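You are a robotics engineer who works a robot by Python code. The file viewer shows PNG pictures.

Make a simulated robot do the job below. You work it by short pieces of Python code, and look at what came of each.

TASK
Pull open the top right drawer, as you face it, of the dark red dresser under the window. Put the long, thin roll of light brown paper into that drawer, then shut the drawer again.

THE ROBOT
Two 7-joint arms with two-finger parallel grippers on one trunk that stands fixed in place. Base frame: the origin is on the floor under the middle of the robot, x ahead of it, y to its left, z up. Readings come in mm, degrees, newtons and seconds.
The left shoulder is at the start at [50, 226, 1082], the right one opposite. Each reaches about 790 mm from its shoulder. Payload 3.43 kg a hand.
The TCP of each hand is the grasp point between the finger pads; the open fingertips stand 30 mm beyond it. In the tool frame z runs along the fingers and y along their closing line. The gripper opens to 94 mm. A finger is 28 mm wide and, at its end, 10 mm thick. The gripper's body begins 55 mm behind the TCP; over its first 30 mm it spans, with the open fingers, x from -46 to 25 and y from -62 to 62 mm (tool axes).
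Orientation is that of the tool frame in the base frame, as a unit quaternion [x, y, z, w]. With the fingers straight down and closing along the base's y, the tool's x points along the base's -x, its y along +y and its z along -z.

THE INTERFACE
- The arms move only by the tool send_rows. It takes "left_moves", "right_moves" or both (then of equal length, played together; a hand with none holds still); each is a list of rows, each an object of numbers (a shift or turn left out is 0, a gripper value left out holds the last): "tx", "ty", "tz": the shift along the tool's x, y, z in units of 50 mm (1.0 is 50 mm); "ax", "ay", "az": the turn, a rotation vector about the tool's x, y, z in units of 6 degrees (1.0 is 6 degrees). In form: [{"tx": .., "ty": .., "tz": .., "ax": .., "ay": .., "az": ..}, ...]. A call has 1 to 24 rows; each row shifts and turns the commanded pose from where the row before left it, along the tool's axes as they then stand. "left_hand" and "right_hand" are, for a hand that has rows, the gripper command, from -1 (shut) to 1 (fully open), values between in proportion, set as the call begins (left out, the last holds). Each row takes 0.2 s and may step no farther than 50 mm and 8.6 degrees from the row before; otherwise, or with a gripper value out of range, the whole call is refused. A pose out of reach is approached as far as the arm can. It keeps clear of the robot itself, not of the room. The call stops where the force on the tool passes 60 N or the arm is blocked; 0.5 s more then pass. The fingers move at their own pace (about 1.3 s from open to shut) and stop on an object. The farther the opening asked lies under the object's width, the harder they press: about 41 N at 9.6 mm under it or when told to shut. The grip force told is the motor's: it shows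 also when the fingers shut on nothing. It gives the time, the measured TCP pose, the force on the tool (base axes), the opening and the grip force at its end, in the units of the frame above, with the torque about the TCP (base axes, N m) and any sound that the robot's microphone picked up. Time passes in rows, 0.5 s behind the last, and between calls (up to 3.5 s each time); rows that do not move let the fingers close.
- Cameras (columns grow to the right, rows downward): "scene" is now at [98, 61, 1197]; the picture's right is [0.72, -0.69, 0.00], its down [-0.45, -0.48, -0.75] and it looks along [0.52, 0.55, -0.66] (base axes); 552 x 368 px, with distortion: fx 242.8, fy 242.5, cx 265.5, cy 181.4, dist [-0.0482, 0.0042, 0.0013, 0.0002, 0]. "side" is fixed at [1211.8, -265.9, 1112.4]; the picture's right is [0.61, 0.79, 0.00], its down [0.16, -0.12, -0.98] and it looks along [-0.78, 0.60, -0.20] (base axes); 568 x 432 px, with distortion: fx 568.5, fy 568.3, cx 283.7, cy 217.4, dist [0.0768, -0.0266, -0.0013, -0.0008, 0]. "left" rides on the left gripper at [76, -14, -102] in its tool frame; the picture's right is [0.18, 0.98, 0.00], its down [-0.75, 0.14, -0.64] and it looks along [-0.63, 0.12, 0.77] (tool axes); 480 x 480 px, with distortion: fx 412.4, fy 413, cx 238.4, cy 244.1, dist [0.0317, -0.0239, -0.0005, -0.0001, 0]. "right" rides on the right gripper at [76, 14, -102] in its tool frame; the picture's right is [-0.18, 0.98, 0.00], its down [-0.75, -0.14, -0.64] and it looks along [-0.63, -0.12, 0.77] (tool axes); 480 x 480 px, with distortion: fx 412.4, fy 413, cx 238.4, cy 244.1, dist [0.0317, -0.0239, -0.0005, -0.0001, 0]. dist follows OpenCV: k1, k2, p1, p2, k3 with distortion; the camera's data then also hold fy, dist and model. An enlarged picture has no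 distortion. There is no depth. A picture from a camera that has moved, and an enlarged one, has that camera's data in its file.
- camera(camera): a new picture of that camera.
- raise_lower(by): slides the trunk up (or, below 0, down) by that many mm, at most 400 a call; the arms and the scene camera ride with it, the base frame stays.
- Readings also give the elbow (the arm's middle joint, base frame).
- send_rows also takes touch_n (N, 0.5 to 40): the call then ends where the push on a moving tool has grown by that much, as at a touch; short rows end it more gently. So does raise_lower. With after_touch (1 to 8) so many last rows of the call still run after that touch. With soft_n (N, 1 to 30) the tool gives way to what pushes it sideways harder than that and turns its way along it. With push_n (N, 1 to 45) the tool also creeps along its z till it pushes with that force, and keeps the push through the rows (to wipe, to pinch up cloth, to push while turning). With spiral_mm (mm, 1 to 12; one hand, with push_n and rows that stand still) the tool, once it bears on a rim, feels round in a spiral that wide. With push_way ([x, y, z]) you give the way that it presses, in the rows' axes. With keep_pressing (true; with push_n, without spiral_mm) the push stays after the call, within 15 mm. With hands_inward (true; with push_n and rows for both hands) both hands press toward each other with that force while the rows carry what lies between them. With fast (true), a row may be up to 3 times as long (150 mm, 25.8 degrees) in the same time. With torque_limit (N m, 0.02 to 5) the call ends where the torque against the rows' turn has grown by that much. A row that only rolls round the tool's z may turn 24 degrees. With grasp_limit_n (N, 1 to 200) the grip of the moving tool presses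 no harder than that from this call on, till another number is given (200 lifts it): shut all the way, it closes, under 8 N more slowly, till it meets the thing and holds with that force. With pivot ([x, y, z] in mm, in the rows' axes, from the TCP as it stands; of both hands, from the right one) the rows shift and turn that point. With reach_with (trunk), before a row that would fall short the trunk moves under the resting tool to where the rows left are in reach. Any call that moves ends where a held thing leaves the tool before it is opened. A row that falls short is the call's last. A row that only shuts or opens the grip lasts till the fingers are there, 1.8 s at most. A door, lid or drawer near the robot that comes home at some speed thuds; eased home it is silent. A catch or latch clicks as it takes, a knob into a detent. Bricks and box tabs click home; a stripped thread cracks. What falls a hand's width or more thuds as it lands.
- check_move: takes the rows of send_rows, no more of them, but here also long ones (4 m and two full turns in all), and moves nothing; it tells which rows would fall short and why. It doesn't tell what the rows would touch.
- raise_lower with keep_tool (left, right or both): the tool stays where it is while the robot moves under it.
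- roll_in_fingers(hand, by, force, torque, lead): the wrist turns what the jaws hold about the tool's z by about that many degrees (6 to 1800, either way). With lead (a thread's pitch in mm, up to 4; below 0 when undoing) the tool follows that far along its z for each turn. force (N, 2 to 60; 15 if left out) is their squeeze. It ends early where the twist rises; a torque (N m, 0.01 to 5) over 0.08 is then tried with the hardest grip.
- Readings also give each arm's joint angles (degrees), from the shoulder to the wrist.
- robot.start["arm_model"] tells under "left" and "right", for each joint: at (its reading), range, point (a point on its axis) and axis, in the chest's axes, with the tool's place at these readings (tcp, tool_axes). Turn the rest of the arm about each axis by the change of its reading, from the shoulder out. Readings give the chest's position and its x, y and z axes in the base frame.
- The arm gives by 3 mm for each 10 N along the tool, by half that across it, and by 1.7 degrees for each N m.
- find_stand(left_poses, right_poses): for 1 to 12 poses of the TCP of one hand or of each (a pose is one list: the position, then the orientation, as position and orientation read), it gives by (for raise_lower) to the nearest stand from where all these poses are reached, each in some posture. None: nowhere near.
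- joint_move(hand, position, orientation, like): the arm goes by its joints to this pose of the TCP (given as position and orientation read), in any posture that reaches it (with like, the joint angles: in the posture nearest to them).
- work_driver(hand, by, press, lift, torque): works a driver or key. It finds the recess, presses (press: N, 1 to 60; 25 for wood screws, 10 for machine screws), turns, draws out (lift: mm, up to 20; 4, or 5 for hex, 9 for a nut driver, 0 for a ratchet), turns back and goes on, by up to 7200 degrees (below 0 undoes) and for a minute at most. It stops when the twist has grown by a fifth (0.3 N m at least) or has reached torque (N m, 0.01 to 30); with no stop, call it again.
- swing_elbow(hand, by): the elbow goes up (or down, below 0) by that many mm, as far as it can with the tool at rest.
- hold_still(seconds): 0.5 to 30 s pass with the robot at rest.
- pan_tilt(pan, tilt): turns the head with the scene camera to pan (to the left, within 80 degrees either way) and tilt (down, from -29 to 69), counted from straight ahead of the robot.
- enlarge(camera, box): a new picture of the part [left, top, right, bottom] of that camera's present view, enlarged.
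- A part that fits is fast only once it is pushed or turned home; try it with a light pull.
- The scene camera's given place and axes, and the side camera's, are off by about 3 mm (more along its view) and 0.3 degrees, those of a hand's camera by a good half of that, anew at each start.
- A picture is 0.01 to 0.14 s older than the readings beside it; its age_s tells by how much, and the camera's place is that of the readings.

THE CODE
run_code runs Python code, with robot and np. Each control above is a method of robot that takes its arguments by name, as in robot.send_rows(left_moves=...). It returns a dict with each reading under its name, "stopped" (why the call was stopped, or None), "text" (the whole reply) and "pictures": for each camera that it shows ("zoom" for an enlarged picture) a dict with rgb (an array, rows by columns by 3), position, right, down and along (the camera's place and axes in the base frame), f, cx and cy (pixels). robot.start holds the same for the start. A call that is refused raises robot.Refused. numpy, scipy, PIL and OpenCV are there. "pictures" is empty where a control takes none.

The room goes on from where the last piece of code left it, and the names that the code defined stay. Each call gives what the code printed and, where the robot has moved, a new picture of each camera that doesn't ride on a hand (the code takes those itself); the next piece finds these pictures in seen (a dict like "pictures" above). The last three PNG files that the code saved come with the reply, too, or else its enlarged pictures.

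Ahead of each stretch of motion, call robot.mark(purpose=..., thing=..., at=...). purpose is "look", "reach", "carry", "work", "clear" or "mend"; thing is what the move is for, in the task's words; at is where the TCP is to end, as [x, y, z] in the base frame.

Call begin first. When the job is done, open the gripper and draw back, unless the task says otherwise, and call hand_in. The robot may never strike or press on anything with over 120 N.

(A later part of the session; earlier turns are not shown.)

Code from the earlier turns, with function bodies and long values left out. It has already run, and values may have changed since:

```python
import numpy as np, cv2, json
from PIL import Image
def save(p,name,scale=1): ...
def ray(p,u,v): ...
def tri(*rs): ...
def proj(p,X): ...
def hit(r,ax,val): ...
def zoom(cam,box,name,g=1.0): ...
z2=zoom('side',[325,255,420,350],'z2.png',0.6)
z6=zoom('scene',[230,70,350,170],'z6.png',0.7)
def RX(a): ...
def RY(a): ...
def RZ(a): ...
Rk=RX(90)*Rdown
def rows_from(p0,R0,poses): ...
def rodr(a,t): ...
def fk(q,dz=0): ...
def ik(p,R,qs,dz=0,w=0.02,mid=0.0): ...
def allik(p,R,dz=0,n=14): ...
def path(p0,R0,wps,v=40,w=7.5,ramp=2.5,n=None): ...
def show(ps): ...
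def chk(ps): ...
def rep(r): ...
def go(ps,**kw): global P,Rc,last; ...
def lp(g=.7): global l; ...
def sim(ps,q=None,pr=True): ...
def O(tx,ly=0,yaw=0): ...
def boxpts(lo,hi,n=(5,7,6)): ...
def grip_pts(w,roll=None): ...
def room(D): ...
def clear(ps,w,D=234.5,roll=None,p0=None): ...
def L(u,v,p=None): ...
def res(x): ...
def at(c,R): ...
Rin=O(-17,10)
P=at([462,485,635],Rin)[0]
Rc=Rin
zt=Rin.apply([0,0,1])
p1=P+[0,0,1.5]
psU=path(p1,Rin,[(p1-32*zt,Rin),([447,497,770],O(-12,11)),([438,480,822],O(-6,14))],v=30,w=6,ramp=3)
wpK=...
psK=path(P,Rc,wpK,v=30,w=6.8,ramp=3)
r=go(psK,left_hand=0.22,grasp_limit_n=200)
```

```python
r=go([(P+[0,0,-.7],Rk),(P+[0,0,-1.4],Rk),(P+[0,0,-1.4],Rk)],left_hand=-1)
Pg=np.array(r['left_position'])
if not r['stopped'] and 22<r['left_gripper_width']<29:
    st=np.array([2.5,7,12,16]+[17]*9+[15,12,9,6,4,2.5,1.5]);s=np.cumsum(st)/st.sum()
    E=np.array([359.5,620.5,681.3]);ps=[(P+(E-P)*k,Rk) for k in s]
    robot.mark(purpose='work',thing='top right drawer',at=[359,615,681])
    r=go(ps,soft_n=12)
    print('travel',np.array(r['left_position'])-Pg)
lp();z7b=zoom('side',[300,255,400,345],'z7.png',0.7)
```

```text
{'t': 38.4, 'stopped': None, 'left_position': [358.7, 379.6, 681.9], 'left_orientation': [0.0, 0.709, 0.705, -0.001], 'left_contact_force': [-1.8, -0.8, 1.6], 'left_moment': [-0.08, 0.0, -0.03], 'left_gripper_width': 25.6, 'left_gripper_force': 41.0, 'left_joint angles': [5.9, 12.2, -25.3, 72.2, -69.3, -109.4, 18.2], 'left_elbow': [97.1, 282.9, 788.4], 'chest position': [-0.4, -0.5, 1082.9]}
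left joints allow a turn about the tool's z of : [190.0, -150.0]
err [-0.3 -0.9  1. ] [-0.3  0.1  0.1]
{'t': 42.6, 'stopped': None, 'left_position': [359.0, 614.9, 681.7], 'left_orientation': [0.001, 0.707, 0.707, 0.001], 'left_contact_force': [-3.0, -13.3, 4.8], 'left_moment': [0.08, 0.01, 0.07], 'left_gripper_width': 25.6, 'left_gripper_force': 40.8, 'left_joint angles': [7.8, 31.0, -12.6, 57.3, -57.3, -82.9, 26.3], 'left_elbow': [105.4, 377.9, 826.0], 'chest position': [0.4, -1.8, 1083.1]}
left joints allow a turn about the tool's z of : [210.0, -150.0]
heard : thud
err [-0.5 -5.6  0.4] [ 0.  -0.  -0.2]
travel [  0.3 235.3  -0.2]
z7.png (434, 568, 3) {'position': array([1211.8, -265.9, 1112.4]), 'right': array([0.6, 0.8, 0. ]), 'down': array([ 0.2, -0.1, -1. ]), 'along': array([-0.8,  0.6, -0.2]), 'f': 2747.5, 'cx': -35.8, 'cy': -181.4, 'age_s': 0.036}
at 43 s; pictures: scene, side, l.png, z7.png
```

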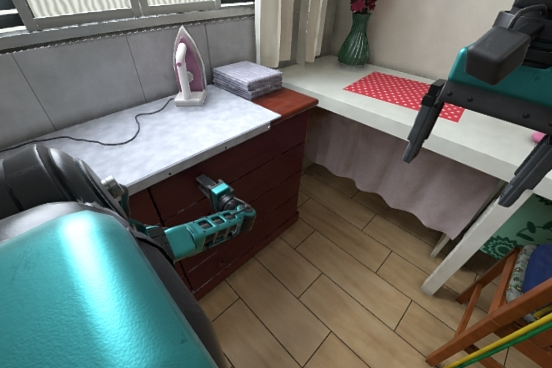

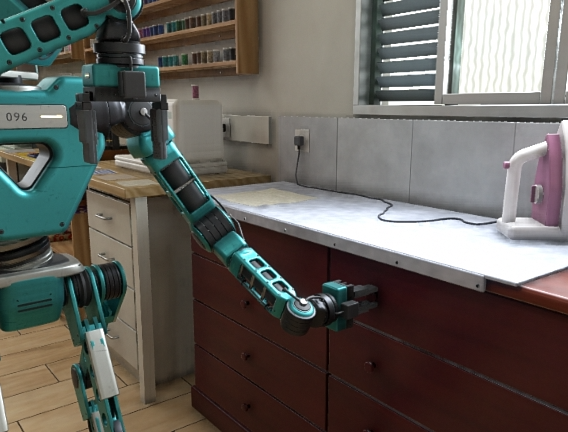

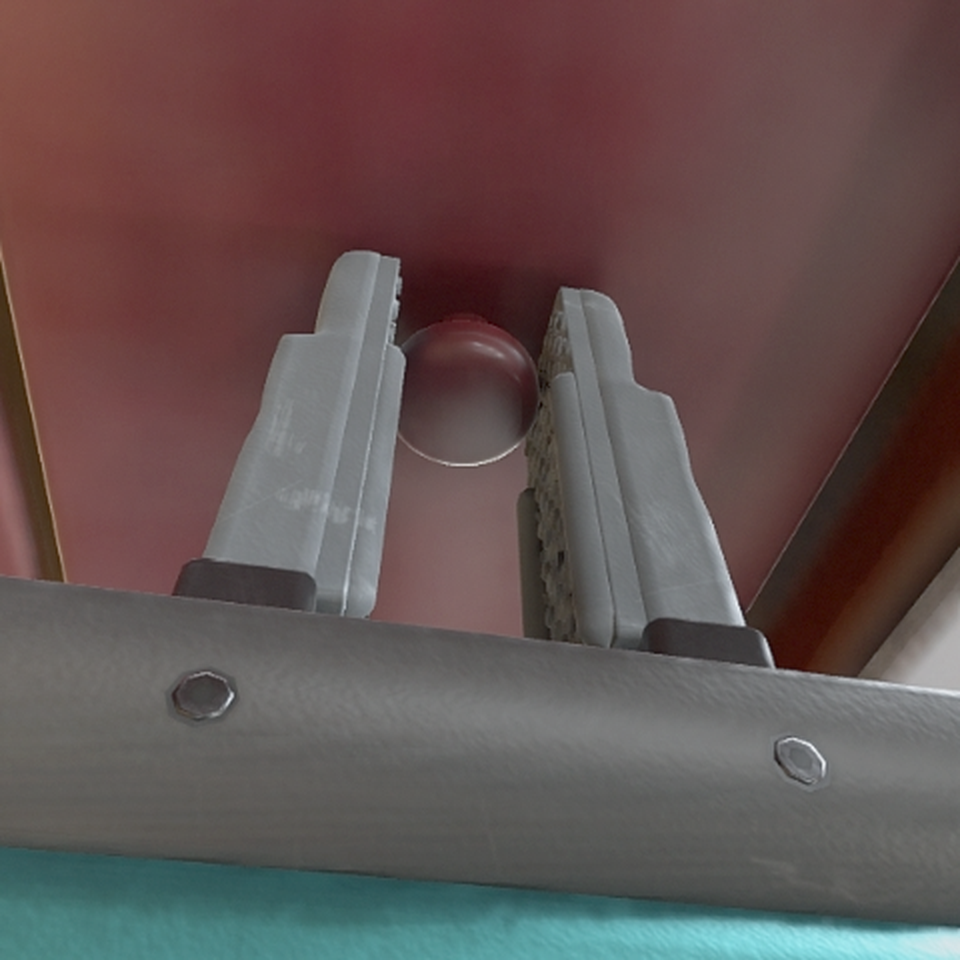

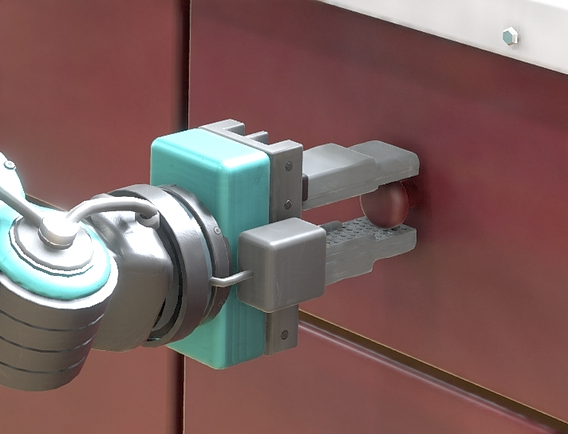

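```python
robot.mark(purpose='clear',thing='top right drawer',at=[359,500,690])
r=go([(P+[0,-.5,0],Rk),(P+[0,-2,0],Rk),(P+[0,-4,0],Rk)],left_hand=1)
if not r['stopped'] and r['left_gripper_width']>40:
    r=go(path(P,Rc,[([359.5,570,682],Rk),([359.5,500,690],O(84,3))],v=28,ramp=2.5))
z2b=zoom('side',[325,255,420,350],'z2.png',0.6)
z6b=zoom('scene',[230,70,350,170],'z6.png',0.7)
g=lambda a:(255*(a/255.)**.6).astype(np.uint8)
Image.fromarray(np.hstack([g(z2['rgb']),g(z2b['rgb'])])).save('z2.png')
Image.fromarray(np.hstack([g(z6['rgb']),g(z6b['rgb'])])).save('z6.png')
```

```text
{'t': 45.2, 'stopped': None, 'left_position': [359.1, 615.3, 680.9], 'left_orientation': [0.001, 0.708, 0.706, 0.0], 'left_contact_force': [-0.5, 0.1, 0.2], 'left_moment': [0.0, 0.0, 0.0], 'left_gripper_width': 93.8, 'left_gripper_force': 0.1, 'left_joint angles': [8.0, 31.1, -12.6, 56.9, -57.3, -82.6, 26.4], 'left_elbow': [107.8, 381.1, 826.6], 'chest position': [0.5, 0.3, 1083.1]}
left joints allow a turn about the tool's z of : [210.0, -150.0]
err [-0.4 -1.2 -0.4] [-0.2  0.1 -0.1]
{'t': 47.1, 'stopped': None, 'left_position': [357.8, 498.7, 689.2], 'left_orientation': [0.02, 0.744, 0.668, 0.019], 'left_contact_force': [-0.1, 0.5, -0.3], 'left_moment': [0.0, 0.0, -0.03], 'left_gripper_width': 93.8, 'left_gripper_force': 0.0, 'left_joint angles': [0.4, 24.4, -14.7, 79.3, -57.9, -94.1, 16.0], 'left_elbow': [70.4, 347.9, 803.7], 'chest position': [0.5, 0.3, 1083.1]}
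left joints allow a turn about the tool's z of : [250.0, -160.0]
err [-1.7 -1.3 -0.8] [-0.2  0.2 -0.2]
z2.png (434, 568, 3) {'position': array([1211.8, -265.9, 1112.4]), 'right': array([0.6, 0.8, 0. ]), 'down': array([ 0.2, -0.1, -1. ]), 'along': array([-0.8,  0.6, -0.2]), 'f': 2605.2, 'cx': -121.4, 'cy': -171.9, 'age_s': 0.02}
z6.png (372, 552, 3) {'position': array([  98.1,   61. , 1197.7]), 'right': array([ 0.7, -0.7,  0. ]), 'down': array([-0.5, -0.5, -0.8]), 'along': array([ 0.5,  0.5, -0.7]), 'f': 884.8, 'cx': 184.7, 'cy': 413.9, 'age_s': 0.044}
at 47 s; pictures: scene, side, z2.png, z6.png
```

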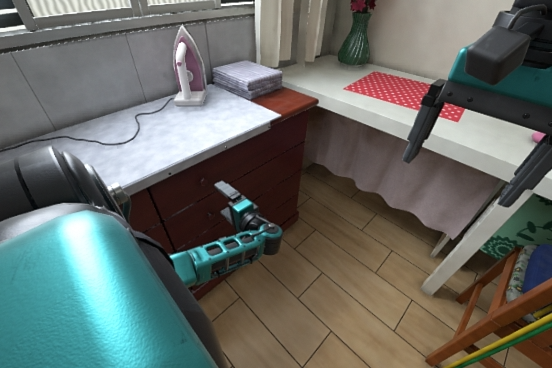

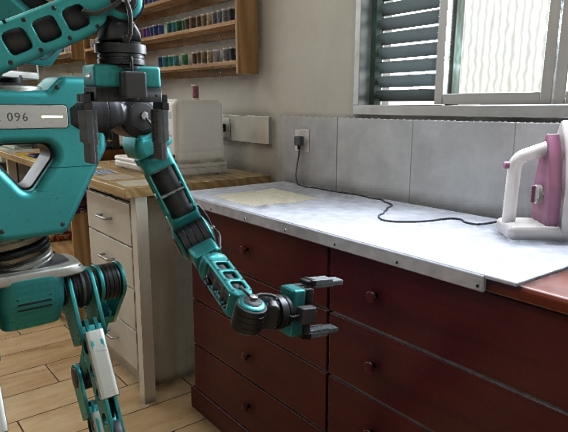

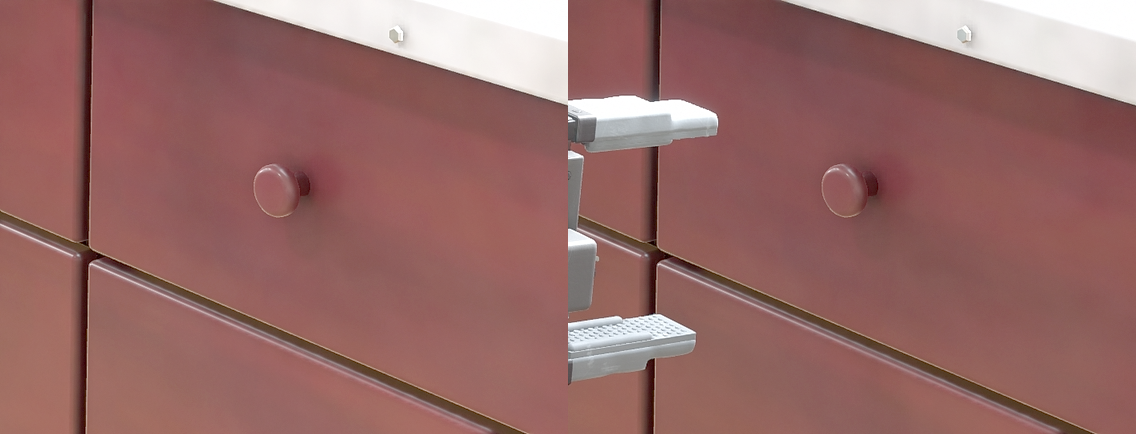

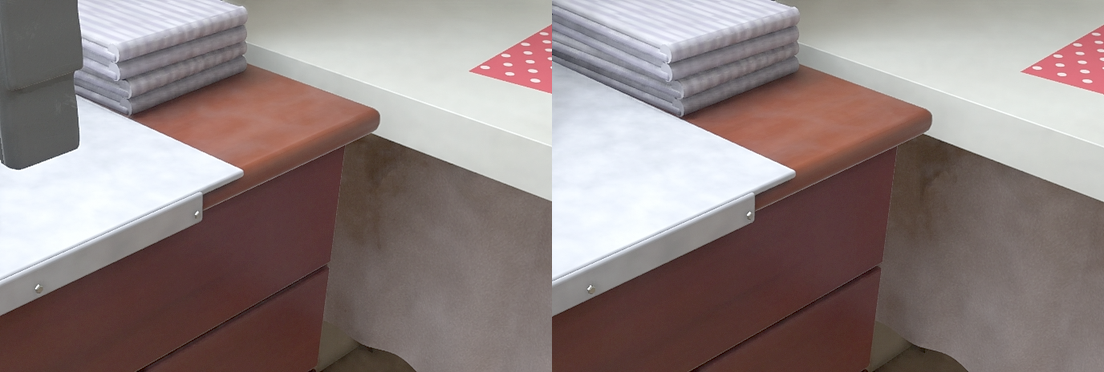

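Request:
hand_in()

```text
Handed in.
```

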